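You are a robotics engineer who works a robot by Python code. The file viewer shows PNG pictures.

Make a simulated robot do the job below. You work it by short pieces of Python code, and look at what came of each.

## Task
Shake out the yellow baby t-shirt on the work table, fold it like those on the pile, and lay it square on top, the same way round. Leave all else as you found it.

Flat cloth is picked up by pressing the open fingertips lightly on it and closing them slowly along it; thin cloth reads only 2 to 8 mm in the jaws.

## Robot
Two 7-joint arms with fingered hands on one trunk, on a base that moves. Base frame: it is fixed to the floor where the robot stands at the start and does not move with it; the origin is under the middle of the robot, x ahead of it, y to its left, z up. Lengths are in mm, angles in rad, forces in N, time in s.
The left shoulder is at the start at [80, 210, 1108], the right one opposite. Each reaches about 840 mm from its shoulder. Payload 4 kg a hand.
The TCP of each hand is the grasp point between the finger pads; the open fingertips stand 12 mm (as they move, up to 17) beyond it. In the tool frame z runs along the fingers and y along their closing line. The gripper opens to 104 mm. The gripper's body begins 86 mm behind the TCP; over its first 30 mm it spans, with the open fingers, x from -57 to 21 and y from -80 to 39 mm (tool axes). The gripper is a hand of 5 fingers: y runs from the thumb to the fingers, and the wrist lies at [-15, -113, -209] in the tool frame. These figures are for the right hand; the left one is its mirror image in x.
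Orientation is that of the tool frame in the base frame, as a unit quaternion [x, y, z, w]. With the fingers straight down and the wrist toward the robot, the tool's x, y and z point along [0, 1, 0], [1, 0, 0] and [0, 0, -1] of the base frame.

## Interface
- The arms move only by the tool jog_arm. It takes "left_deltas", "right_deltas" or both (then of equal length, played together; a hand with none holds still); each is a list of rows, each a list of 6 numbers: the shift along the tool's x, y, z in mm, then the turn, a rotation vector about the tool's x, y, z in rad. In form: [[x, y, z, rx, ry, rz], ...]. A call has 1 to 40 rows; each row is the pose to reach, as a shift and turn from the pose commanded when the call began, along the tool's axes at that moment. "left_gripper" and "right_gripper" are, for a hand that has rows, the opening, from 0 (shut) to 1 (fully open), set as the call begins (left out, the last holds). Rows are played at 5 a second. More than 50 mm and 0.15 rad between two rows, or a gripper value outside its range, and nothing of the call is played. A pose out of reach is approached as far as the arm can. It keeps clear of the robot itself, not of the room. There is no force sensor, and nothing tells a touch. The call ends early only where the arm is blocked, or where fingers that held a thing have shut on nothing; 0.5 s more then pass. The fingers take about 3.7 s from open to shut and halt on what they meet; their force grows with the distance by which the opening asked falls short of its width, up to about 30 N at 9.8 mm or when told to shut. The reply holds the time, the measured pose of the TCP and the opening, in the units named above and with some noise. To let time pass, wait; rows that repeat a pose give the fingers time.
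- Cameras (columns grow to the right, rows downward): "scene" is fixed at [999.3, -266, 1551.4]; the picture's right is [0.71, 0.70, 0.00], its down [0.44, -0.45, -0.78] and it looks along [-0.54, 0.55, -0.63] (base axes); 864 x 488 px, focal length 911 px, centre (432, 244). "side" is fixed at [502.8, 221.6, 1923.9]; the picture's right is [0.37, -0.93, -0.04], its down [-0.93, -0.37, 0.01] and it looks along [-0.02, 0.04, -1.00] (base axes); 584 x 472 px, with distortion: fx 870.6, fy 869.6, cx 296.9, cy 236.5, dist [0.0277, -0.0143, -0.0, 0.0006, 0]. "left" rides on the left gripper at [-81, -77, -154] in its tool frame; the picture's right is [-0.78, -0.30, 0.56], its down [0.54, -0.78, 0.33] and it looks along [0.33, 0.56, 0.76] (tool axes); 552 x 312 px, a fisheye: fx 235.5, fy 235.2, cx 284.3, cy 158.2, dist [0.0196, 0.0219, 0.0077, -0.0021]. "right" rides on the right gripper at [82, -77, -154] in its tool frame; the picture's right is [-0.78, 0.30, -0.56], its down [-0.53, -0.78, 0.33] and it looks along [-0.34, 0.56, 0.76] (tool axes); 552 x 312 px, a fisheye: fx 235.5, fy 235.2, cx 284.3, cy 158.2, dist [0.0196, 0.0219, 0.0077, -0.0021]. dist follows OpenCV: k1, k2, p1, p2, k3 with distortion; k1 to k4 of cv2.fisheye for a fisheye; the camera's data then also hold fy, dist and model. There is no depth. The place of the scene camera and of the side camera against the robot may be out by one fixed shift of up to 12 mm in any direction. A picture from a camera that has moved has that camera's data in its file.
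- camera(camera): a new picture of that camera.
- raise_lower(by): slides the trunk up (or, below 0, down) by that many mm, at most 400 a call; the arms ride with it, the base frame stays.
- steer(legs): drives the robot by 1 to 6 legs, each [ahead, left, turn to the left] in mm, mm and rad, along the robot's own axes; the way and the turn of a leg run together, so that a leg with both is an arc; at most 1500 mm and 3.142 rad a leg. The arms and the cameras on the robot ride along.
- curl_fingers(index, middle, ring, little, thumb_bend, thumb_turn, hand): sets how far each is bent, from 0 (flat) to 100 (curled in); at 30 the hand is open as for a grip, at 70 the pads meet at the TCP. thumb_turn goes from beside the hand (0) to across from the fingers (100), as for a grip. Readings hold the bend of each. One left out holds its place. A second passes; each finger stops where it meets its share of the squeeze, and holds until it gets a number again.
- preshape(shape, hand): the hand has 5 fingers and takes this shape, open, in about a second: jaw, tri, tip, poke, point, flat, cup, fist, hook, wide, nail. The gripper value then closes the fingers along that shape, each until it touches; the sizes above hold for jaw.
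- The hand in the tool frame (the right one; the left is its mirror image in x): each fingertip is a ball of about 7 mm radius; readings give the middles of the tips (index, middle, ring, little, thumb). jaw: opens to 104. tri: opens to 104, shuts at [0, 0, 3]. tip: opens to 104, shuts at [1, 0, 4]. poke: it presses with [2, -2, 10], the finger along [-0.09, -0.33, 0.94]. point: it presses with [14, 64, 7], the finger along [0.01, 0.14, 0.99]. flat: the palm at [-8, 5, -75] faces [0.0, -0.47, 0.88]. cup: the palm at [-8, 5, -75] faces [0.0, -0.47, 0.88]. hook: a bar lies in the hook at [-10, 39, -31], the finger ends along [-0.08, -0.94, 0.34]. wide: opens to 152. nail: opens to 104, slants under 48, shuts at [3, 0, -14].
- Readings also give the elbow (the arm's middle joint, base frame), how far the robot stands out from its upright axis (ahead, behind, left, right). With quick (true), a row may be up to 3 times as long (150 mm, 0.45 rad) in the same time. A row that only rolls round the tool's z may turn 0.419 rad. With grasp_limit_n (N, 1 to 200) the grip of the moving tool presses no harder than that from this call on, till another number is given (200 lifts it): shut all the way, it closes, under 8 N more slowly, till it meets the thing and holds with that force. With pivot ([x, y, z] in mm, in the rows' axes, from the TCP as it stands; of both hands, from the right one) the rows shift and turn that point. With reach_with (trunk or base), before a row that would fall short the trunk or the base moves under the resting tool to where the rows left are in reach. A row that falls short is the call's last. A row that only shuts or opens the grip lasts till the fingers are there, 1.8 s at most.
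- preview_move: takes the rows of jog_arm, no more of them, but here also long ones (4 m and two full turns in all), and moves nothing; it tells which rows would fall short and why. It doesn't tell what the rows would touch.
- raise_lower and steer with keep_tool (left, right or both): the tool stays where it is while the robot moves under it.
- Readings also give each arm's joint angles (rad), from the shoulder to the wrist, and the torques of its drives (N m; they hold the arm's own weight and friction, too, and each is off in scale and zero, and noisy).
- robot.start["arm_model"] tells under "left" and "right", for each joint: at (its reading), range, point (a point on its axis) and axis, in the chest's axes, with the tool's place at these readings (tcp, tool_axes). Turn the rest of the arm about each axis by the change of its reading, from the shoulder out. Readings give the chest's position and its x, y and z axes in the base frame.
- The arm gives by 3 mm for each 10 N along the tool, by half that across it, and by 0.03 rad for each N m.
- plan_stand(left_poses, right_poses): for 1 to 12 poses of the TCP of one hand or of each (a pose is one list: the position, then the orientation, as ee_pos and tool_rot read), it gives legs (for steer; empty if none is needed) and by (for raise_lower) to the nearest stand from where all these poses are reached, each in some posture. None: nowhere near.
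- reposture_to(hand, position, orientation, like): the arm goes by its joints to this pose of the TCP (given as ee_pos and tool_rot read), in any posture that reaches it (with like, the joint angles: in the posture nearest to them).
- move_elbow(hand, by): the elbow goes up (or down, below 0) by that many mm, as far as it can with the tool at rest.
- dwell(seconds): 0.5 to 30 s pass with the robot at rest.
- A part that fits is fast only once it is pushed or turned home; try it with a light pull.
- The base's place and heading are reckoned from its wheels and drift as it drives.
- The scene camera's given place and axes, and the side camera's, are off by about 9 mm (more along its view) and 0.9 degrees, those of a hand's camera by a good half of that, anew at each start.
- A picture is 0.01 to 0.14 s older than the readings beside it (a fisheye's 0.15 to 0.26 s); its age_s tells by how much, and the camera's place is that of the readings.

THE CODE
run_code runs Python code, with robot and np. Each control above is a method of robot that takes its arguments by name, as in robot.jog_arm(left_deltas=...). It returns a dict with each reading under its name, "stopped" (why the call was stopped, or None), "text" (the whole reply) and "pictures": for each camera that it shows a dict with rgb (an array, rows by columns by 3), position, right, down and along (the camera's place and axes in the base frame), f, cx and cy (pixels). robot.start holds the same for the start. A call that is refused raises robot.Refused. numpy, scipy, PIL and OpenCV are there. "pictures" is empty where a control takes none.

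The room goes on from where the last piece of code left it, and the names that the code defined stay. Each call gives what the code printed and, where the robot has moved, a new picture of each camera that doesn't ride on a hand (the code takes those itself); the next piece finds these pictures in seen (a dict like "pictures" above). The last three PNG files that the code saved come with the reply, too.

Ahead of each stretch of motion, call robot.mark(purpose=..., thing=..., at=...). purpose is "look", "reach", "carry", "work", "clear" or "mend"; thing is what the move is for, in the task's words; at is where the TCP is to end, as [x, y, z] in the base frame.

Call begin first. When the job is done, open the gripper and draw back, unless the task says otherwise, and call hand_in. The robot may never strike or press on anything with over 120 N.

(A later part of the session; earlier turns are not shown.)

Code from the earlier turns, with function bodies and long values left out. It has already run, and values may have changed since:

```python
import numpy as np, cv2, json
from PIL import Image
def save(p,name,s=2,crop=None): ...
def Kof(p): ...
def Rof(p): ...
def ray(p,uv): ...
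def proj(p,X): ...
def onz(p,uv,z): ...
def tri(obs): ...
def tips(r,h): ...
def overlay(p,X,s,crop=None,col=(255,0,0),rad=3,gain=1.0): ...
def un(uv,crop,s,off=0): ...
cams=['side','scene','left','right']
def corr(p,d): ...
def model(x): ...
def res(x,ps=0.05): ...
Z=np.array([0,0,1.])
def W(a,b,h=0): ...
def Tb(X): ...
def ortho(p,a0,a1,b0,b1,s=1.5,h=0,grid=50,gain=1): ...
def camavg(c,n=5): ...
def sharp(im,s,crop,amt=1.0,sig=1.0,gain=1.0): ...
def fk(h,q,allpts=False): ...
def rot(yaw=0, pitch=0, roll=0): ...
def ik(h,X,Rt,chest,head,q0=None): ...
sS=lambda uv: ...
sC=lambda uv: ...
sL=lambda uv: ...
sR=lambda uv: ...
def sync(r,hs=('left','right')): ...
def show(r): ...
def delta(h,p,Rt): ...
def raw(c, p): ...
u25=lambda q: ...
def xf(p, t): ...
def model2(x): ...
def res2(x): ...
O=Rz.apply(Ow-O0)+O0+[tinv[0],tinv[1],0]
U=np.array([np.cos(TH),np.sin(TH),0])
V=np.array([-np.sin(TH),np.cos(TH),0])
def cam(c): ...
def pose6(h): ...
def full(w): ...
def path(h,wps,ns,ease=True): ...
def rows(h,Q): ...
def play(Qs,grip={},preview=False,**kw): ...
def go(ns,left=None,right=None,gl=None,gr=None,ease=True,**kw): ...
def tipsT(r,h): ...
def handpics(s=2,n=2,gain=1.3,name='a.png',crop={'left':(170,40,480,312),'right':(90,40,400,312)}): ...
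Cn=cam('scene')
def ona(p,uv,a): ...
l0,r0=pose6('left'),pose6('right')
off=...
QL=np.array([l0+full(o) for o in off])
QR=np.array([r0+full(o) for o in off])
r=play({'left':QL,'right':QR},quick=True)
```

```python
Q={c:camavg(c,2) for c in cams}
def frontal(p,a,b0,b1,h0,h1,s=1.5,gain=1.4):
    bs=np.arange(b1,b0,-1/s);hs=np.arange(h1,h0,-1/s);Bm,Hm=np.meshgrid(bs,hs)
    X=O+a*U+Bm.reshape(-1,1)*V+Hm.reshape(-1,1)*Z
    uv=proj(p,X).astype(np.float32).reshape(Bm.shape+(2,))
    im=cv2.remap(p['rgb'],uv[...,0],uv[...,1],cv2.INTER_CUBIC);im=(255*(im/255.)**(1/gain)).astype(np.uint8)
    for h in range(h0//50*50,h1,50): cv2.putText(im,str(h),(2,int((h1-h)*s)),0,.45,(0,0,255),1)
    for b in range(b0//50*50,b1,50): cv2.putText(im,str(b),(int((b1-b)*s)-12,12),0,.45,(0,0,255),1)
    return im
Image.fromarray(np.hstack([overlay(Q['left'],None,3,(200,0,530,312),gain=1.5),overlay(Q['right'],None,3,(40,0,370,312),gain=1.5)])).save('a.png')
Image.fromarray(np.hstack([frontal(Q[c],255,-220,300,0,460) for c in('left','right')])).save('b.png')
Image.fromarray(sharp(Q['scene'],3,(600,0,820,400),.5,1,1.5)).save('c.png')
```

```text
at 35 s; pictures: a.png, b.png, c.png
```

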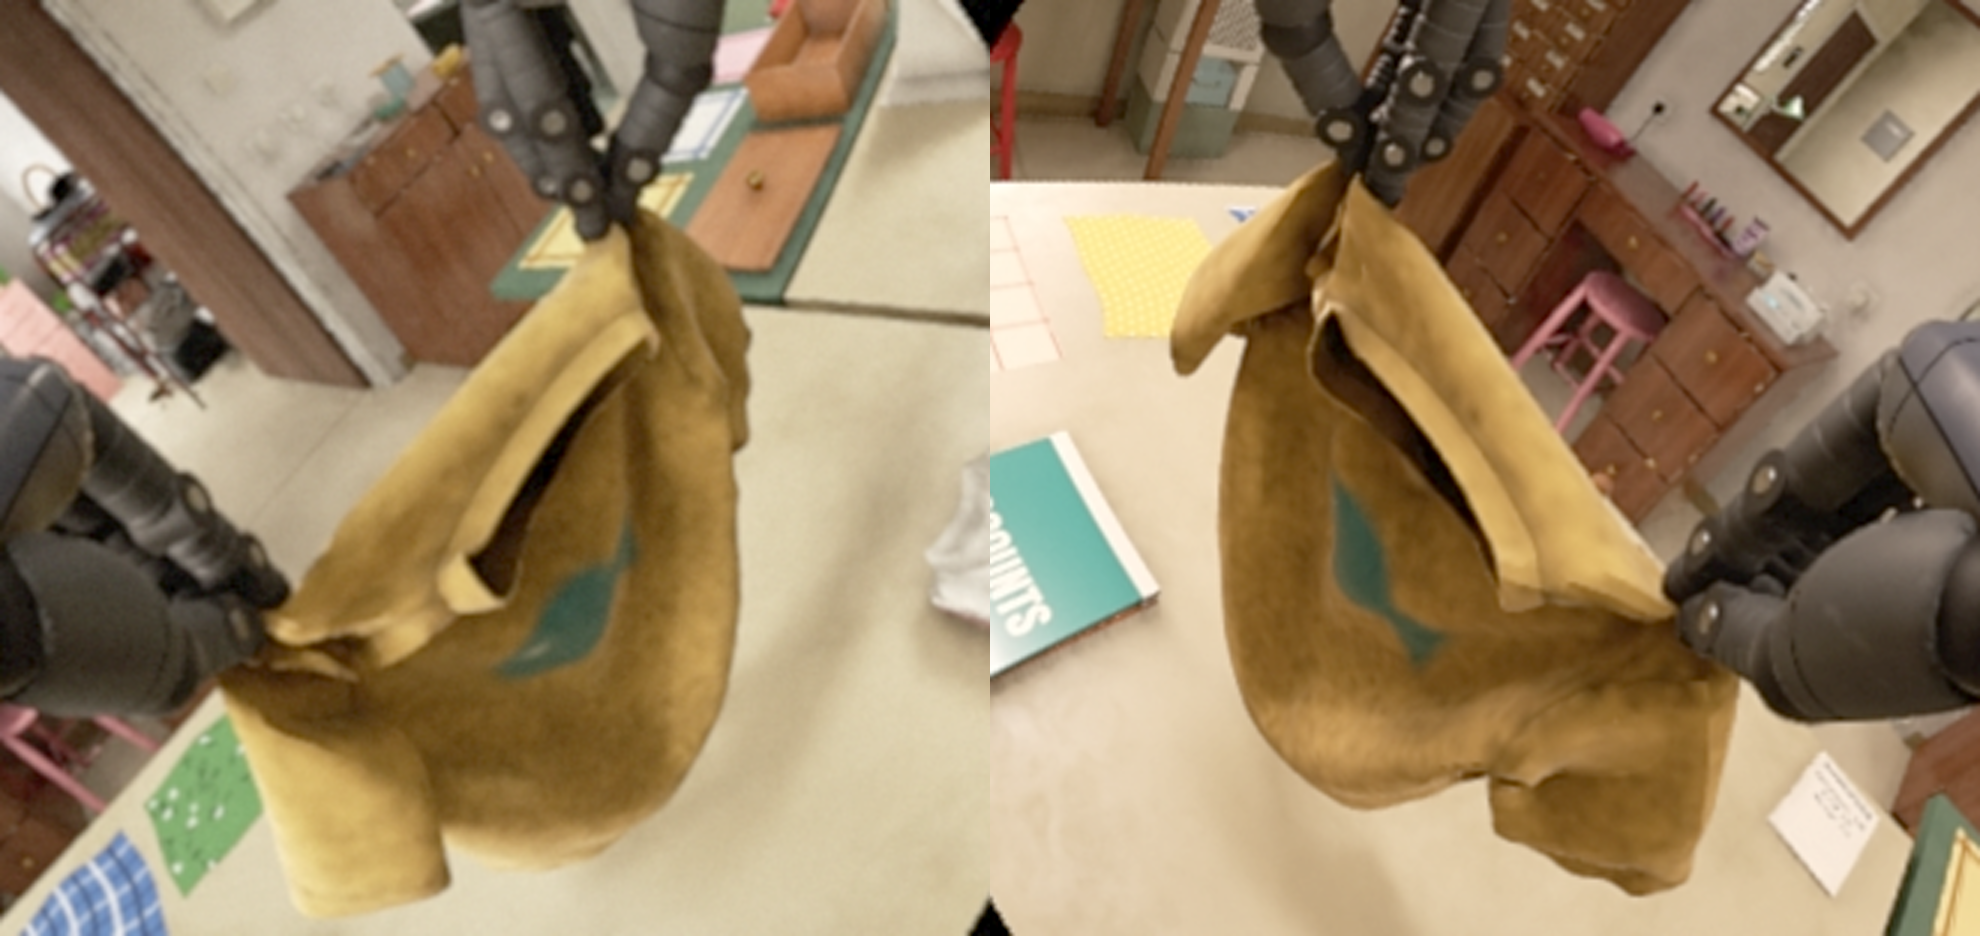

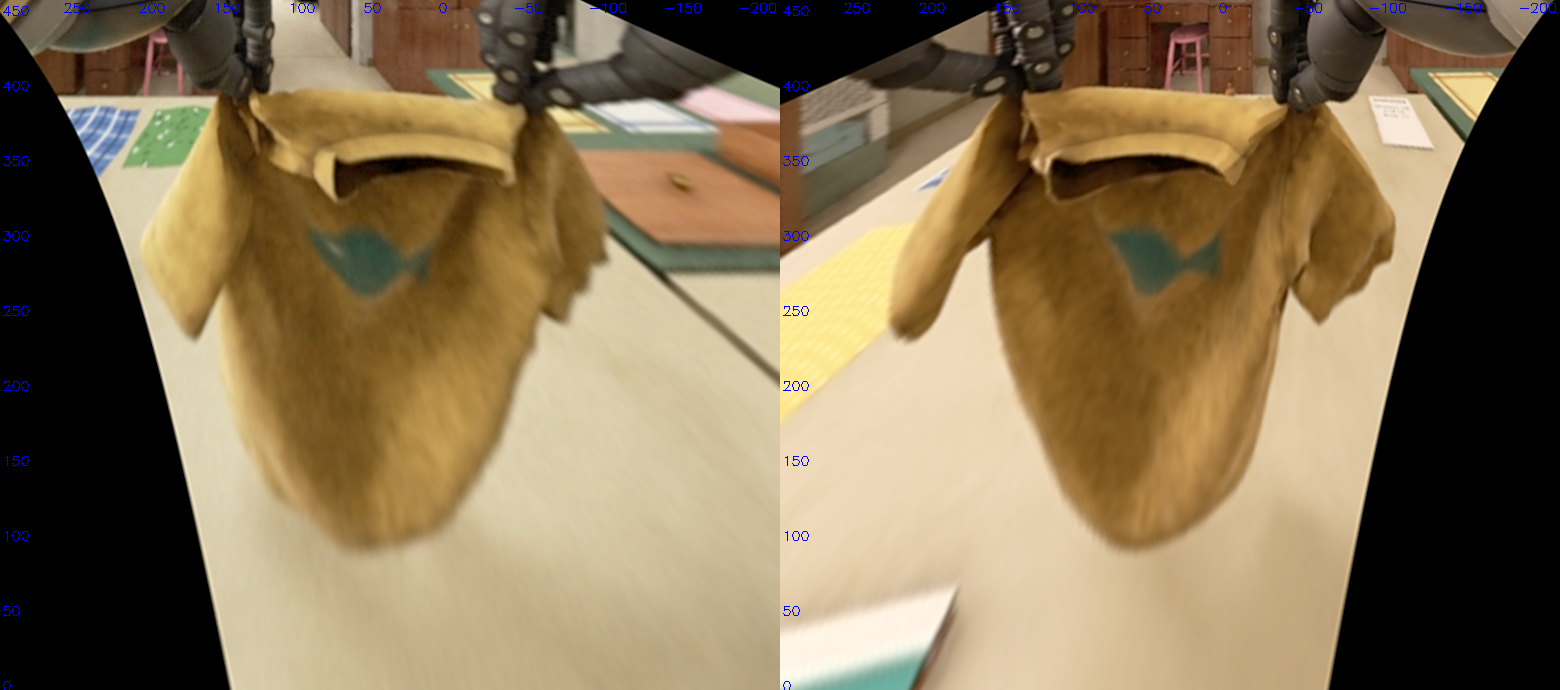

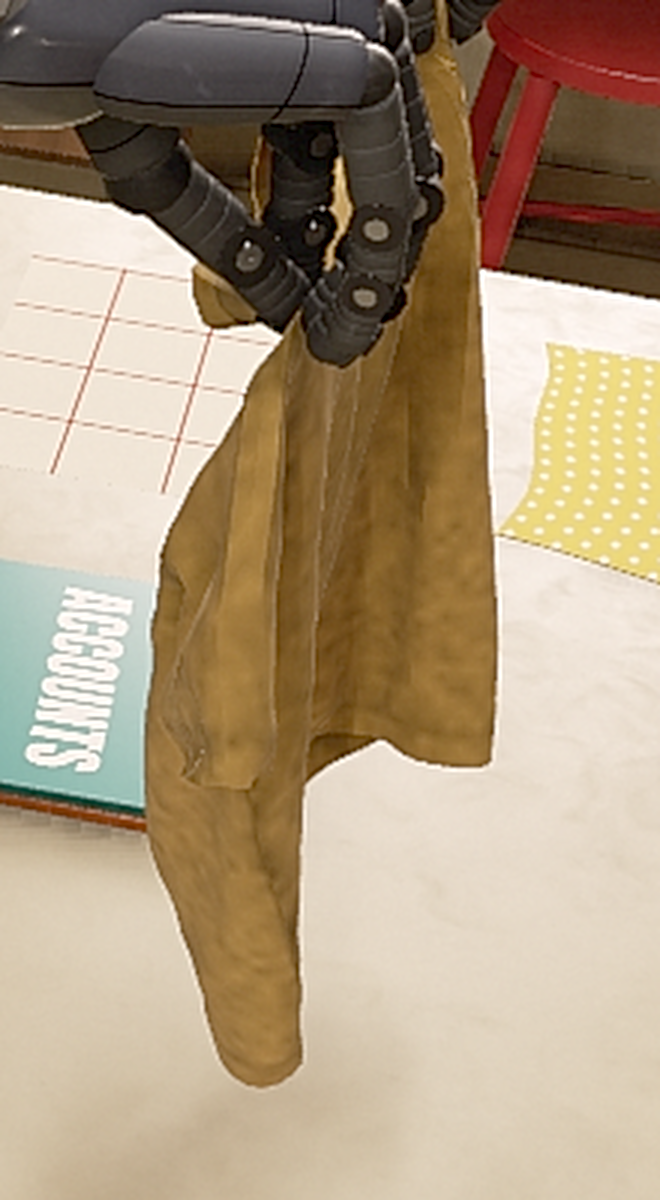

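```python
bc=26;hw=91
wp=[(420,385,25,25),(400,290,22,27),(240,170,20,32),(110,85,20,36),(55,55,20,38)]
Lw=[(a,bc+hw,h,-y,p) for a,h,y,p in wp];Rw=[(a,bc-hw,h,y,p) for a,h,y,p in wp]
ns=[6,4,6,5,4]
go(ns,left=Lw,right=Rw,preview=True)
```

```text
left max step 38 0.017
right max step 39 0.017
every row is in reach
left fingertips at the last pose, as now bent (base frame): [[451.0, 392.0, 836.0], [454.0, 412.0, 837.0], [446.0, 425.0, 836.0], [439.0, 440.0, 847.0], [446.0, 402.0, 834.0]]
right fingertips at the last pose, as now bent (base frame): [[511.0, 238.0, 834.0], [524.0, 225.0, 834.0], [530.0, 208.0, 836.0], [536.0, 194.0, 847.0], [512.0, 228.0, 832.0]]
at 35 s; pictures: scene, side
```

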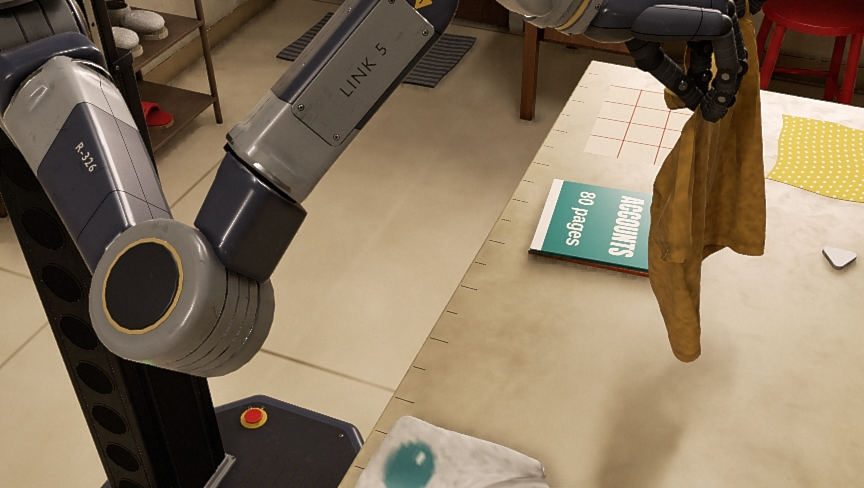

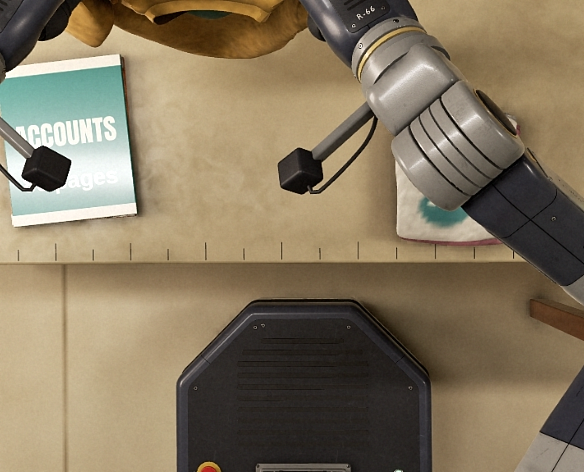

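```python
robot.mark(purpose='work',thing='yellow baby t-shirt, spread it face down',at=W(55,bc+hw,55).tolist())
r=go(ns,left=Lw,right=Rw)
ps=handpics(3,crop={'left':(200,0,530,312),'right':(40,0,370,312)})
def top(name='b.png',a0=-40,a1=350,b0=-320,b1=260,s=2.2,h=5,n=2):
    p=camavg('side',n);Image.fromarray(ortho(p,a0,a1,b0,b1,s,h=h,gain=1.15)).save(name);return p
S1=top()
```

```text
t 42.2 stopped None chest [108.8, 140.1, 1208.5]
left [ 53.2 116.1  54.8] ypr [-20.2  37.8   0.4] gap 0.0 elbow [-440.6  149.   182.8] q [0.35, -0.56, -0.19, 1.94, 1.24, -0.52, -1.46]
right [ 53.6 -65.1  53.5] ypr [20.3 37.5 -0.3] gap 0.0 elbow [-437.6 -220.9  175.8] q [-0.02, -0.52, -0.23, 1.92, 0.62, -0.16, -0.76]
at 42 s; pictures: scene, side, a.png, b.png
```

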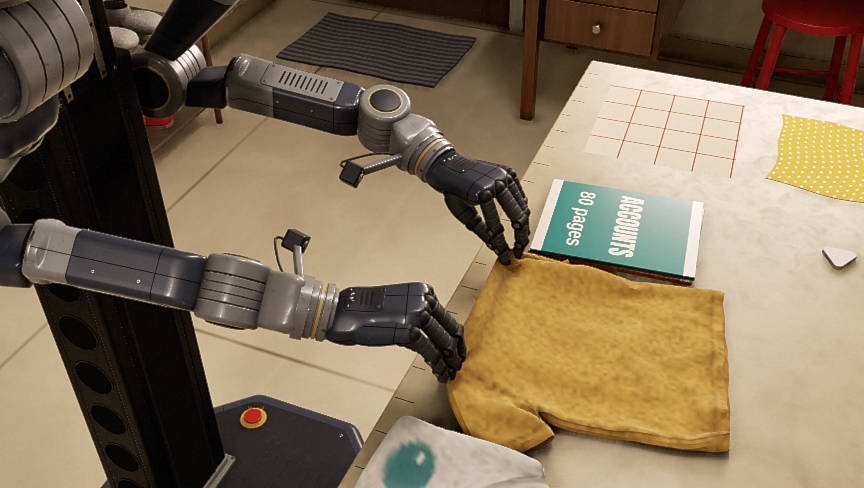

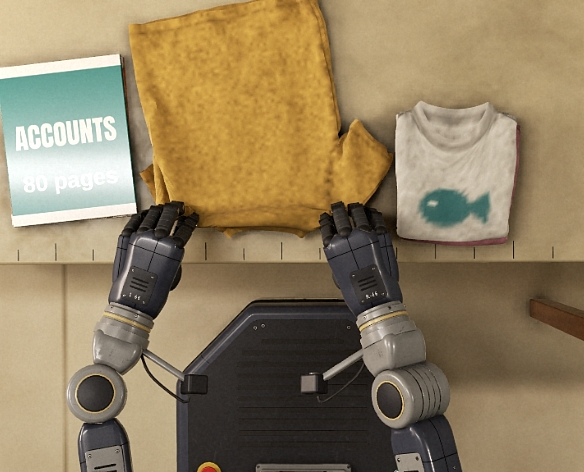

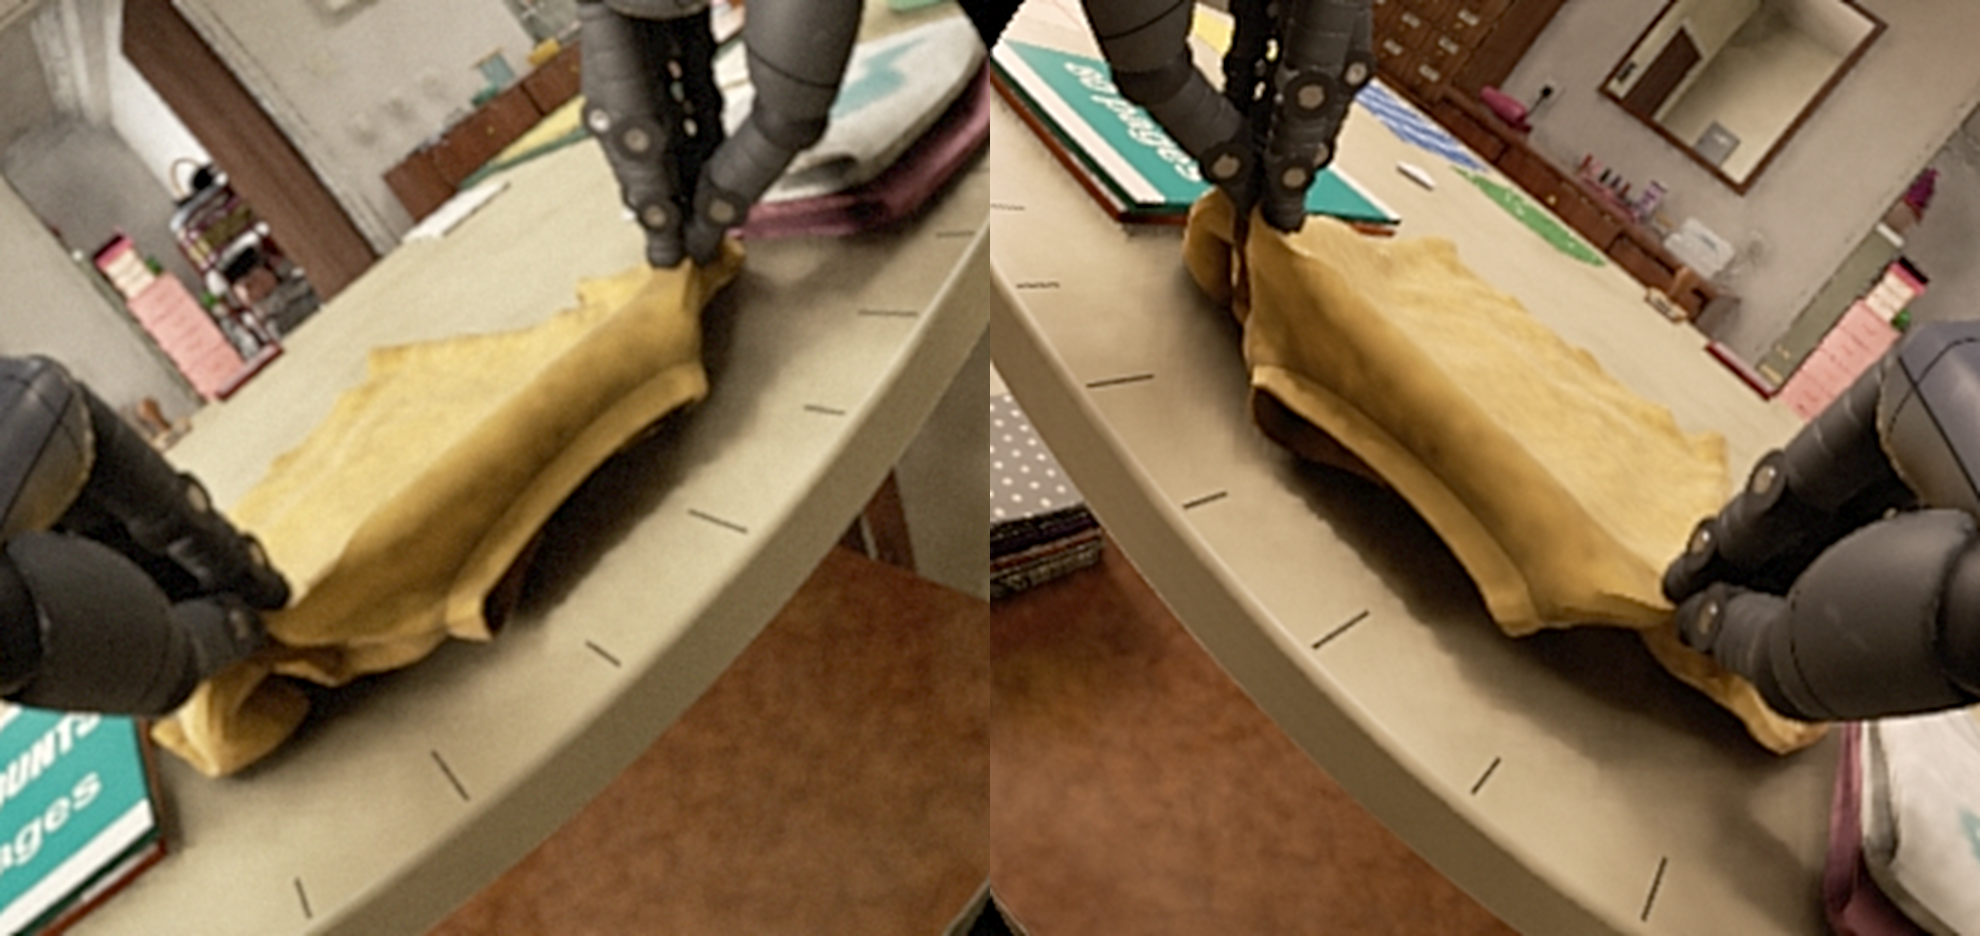

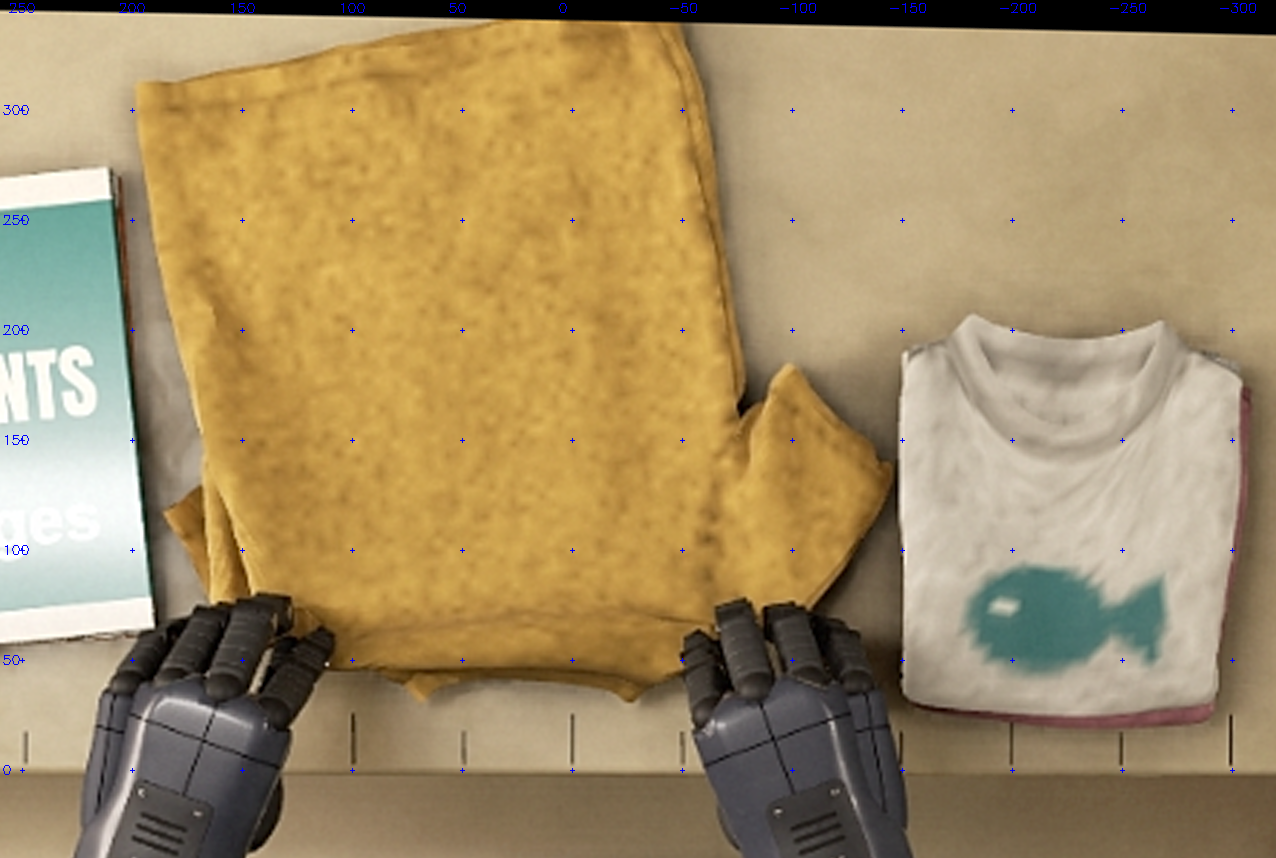

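```python
robot.mark(purpose='work',thing='yellow baby t-shirt, spread it face down',at=W(47,116,20).tolist())
r=go([5],left=[(47,116,20,-20,27)],right=[(48,-65,20,20,27)])
Image.fromarray(np.hstack([sharp(cam(h),3,c,.7,1.1,1.3) for h,c in(('left',(200,0,530,312)),('right',(40,0,370,312)))])).save('c.png')
robot.mark(purpose='clear',thing='yellow baby t-shirt',at=W(0,150,110).tolist())
r=go([4,3,5],left=[(47,116,22,-20,27),(35,120,55,-20,25),(-15,170,130,-25,15)],right=[(48,-65,22,20,27),(36,-66,55,20,25),(-25,-70,130,25,15)],gl=36,gr=36)
ps=handpics(3,crop={'left':(200,0,530,312),'right':(40,0,370,312)})
S1=top()
```

```text
t 43.6 stopped None chest [109.1, 140.4, 1208.1]
left [ 44.6 115.1  19.6] ypr [-20.2  26.7   0.2] gap 0.0 elbow [-429.1  137.1  177.8] q [0.46, -0.53, -0.29, 1.94, 0.81, -0.6, -1.12]
right [ 46.5 -65.4  18.3] ypr [20.1 26.7 -0.1] gap 0.0 elbow [-432.3 -168.2  175.8] q [0.33, -0.52, -0.44, 1.91, 0.41, -0.41, -0.7]
t 48.6 stopped None chest [108.9, 140.5, 1208.7]
left [-16.2 169.6 130.8] ypr [-25.1  15.1   0. ] gap 36.2 elbow [-403.   146.3  162.8] q [0.44, -0.42, -0.06, 2.42, 0.62, -1.34, -0.78]
right [-25.2 -69.6 129.8] ypr [24.9 15.  -0.3] gap 35.9 elbow [-447.  -150.8  190.8] q [0.41, -0.61, -0.65, 2.42, -0.01, -1.06, -0.45]
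at 49 s; pictures: scene, side, c.png, a.png, b.png
```

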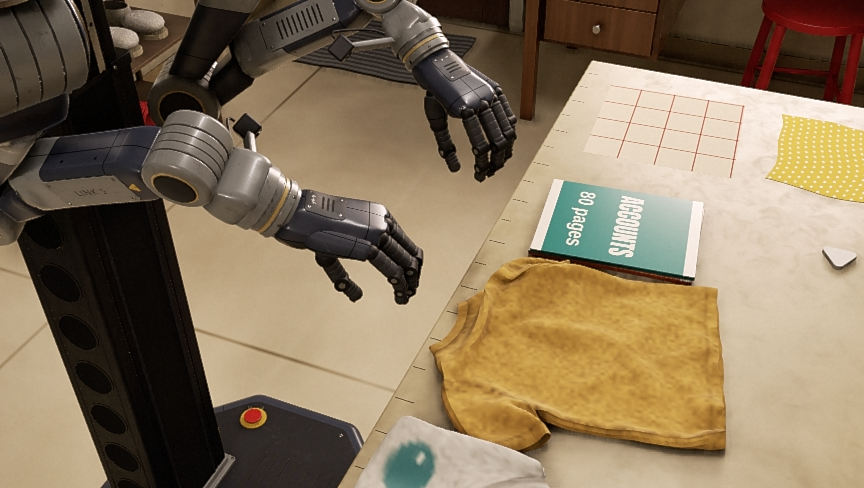

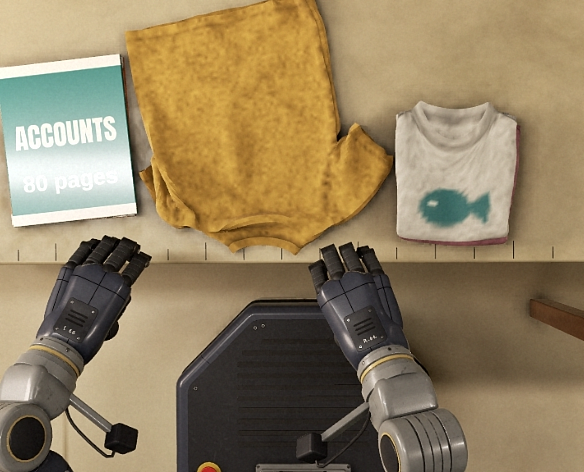

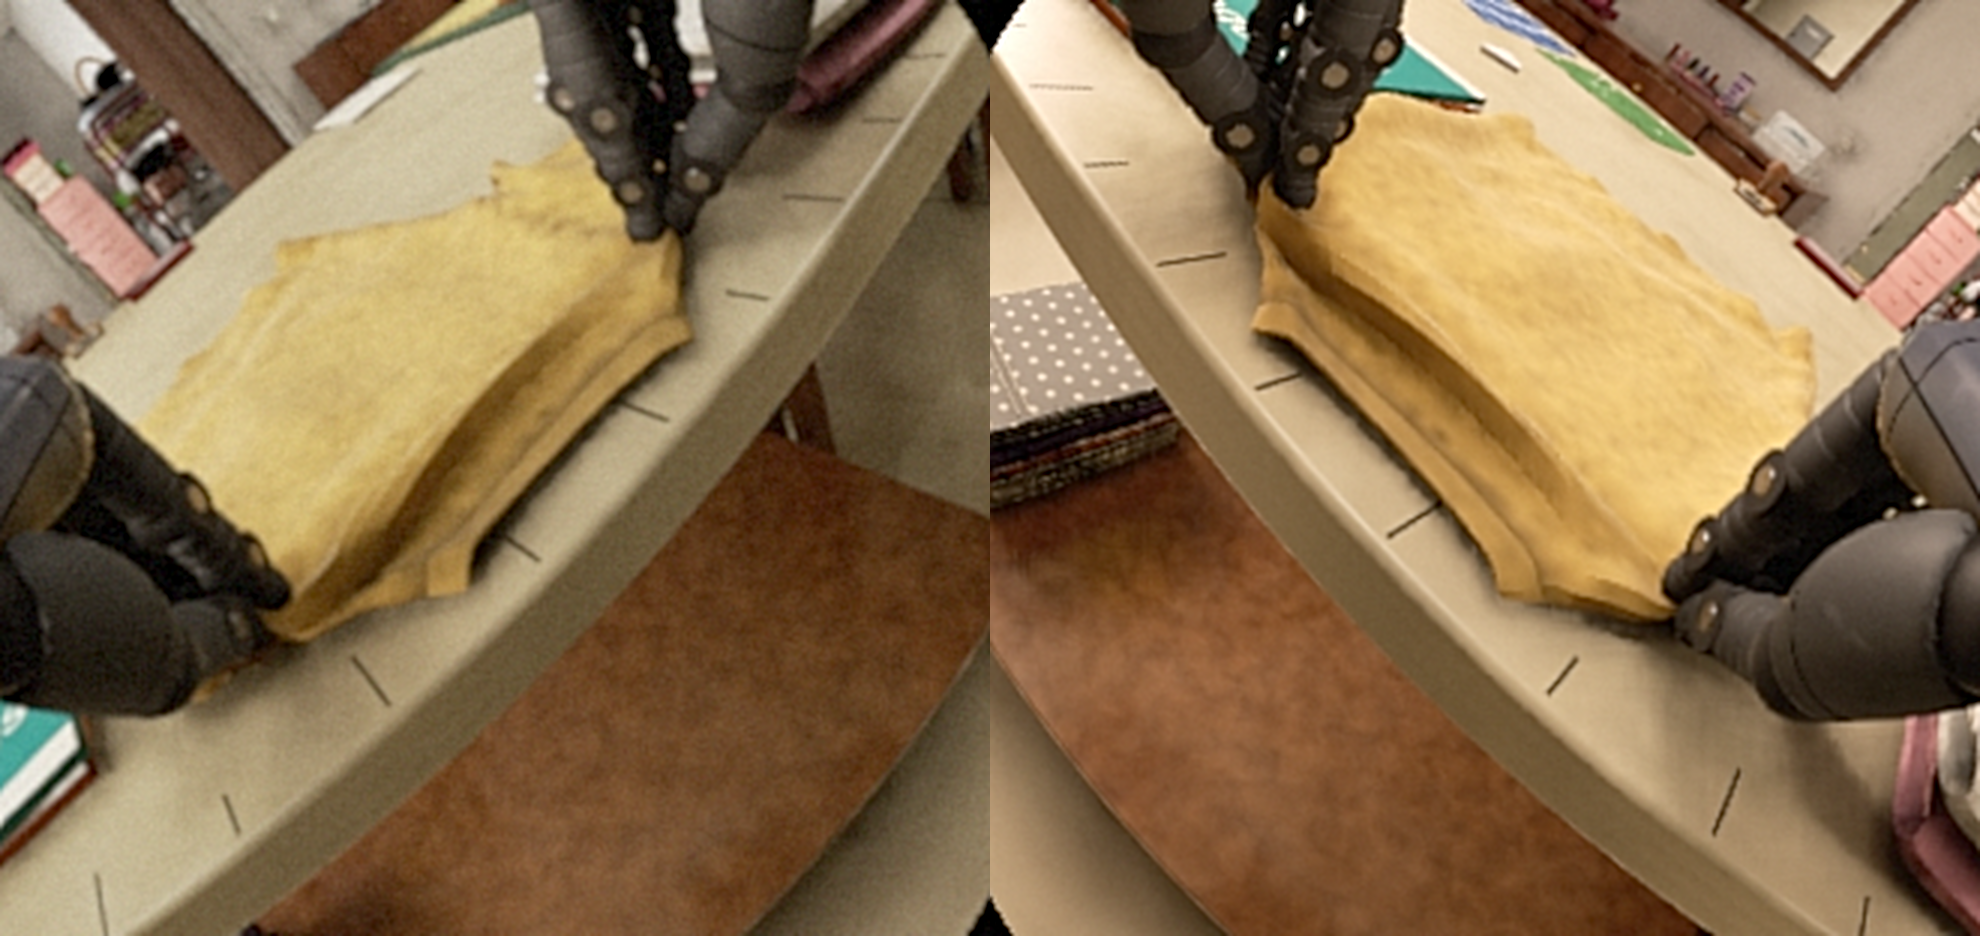

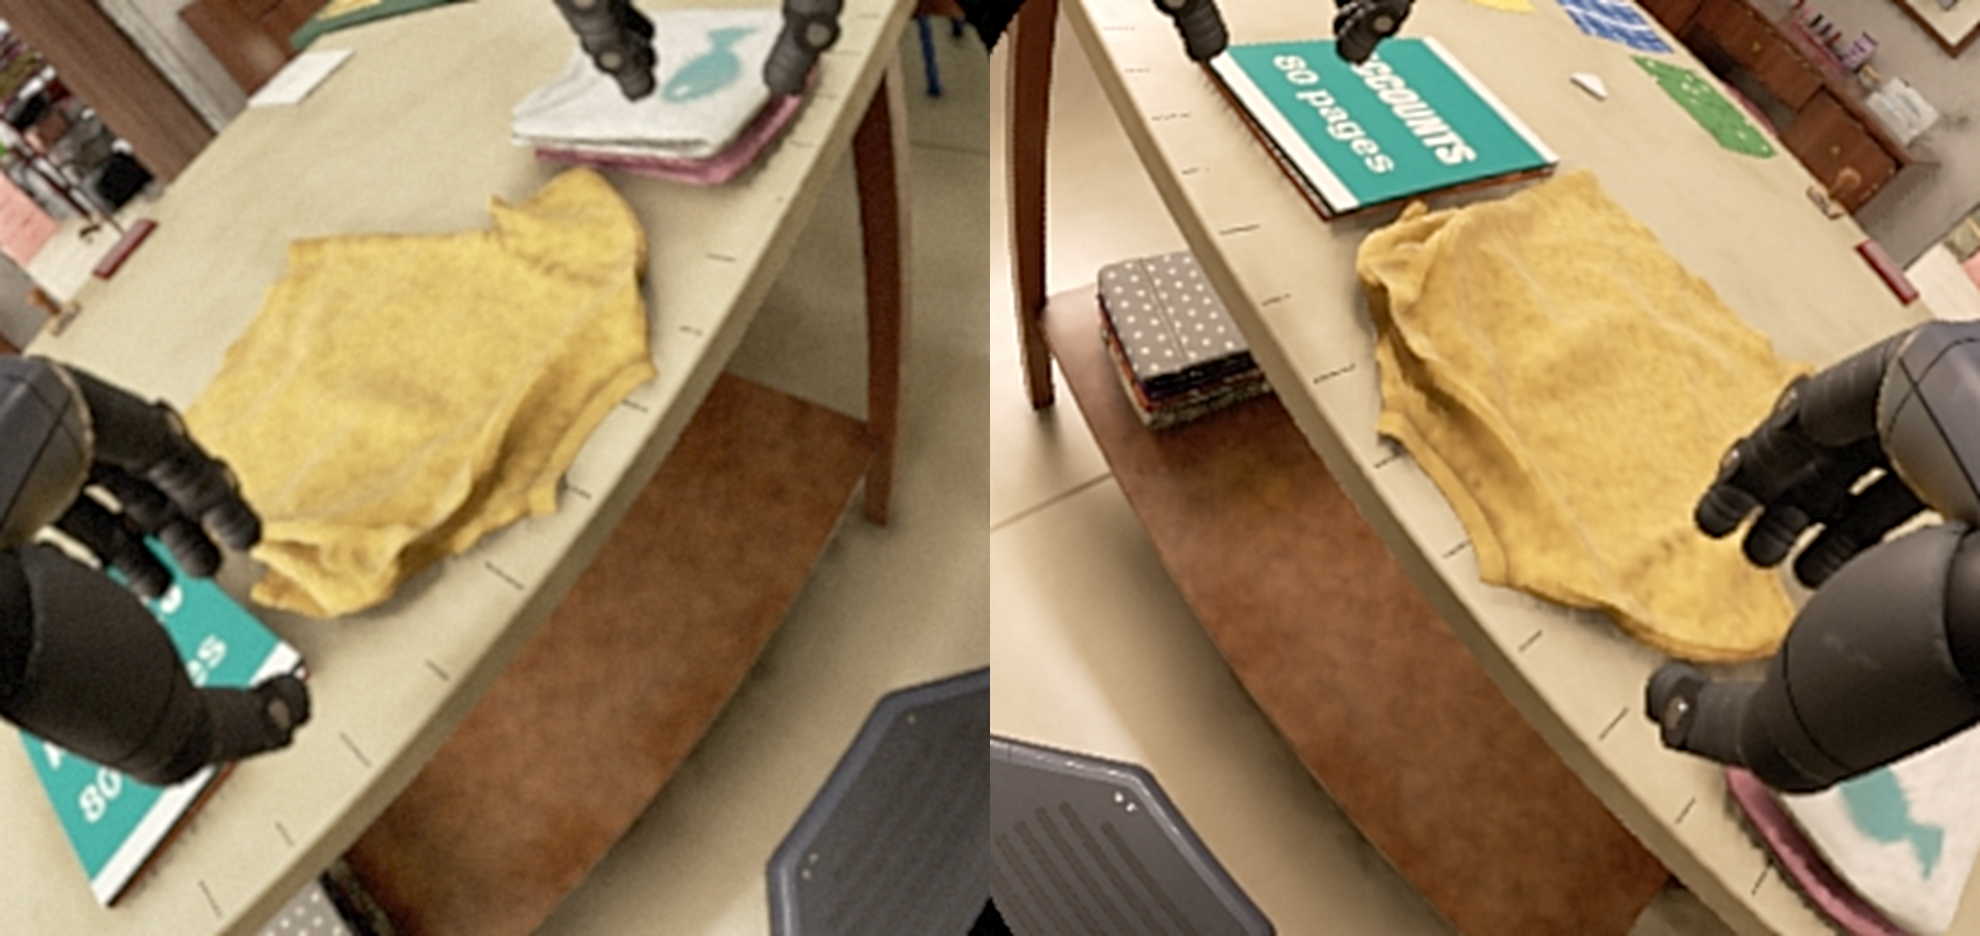

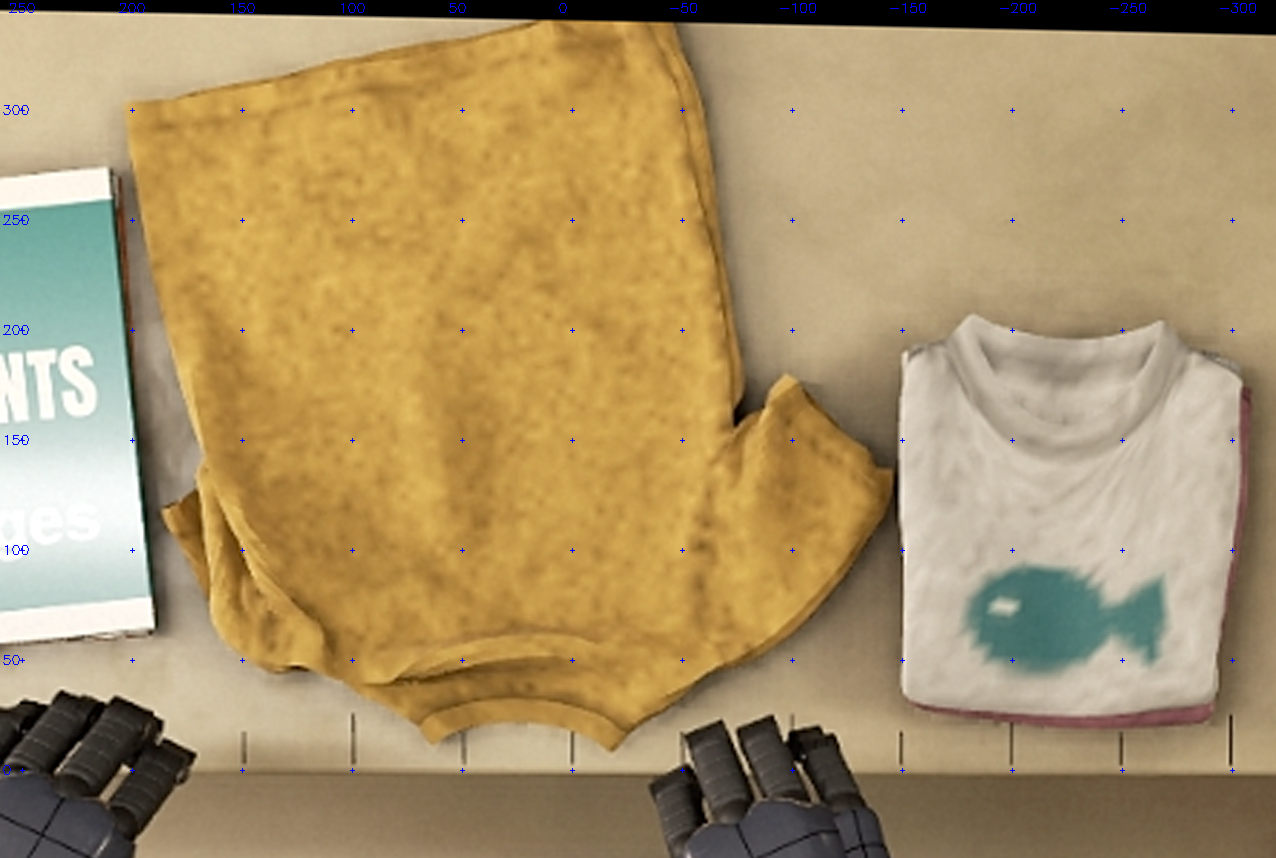

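```python
Q={c:camavg(c,6) for c in cams}
Image.fromarray(np.hstack([sharp(Q['side'],9,(120,130,220,250),.7,1,1.2),sharp(Q['left'],9,(260,130,380,250),1.2,1.1,.8)])).save('a.png')
Image.fromarray(np.hstack([sharp(Q['right'],10,(140,50,220,130),1.0,1,1.),sharp(Q['scene'],8,(480,230,600,330),.4,1,1.)])).save('b.png')
Image.fromarray(np.hstack([ortho(Q[c],-10,380,-180,240,1.5,h=5) for c in('scene','left','right')])).save('c.png')
```

```text
at 49 s; pictures: a.png, b.png, c.png
```

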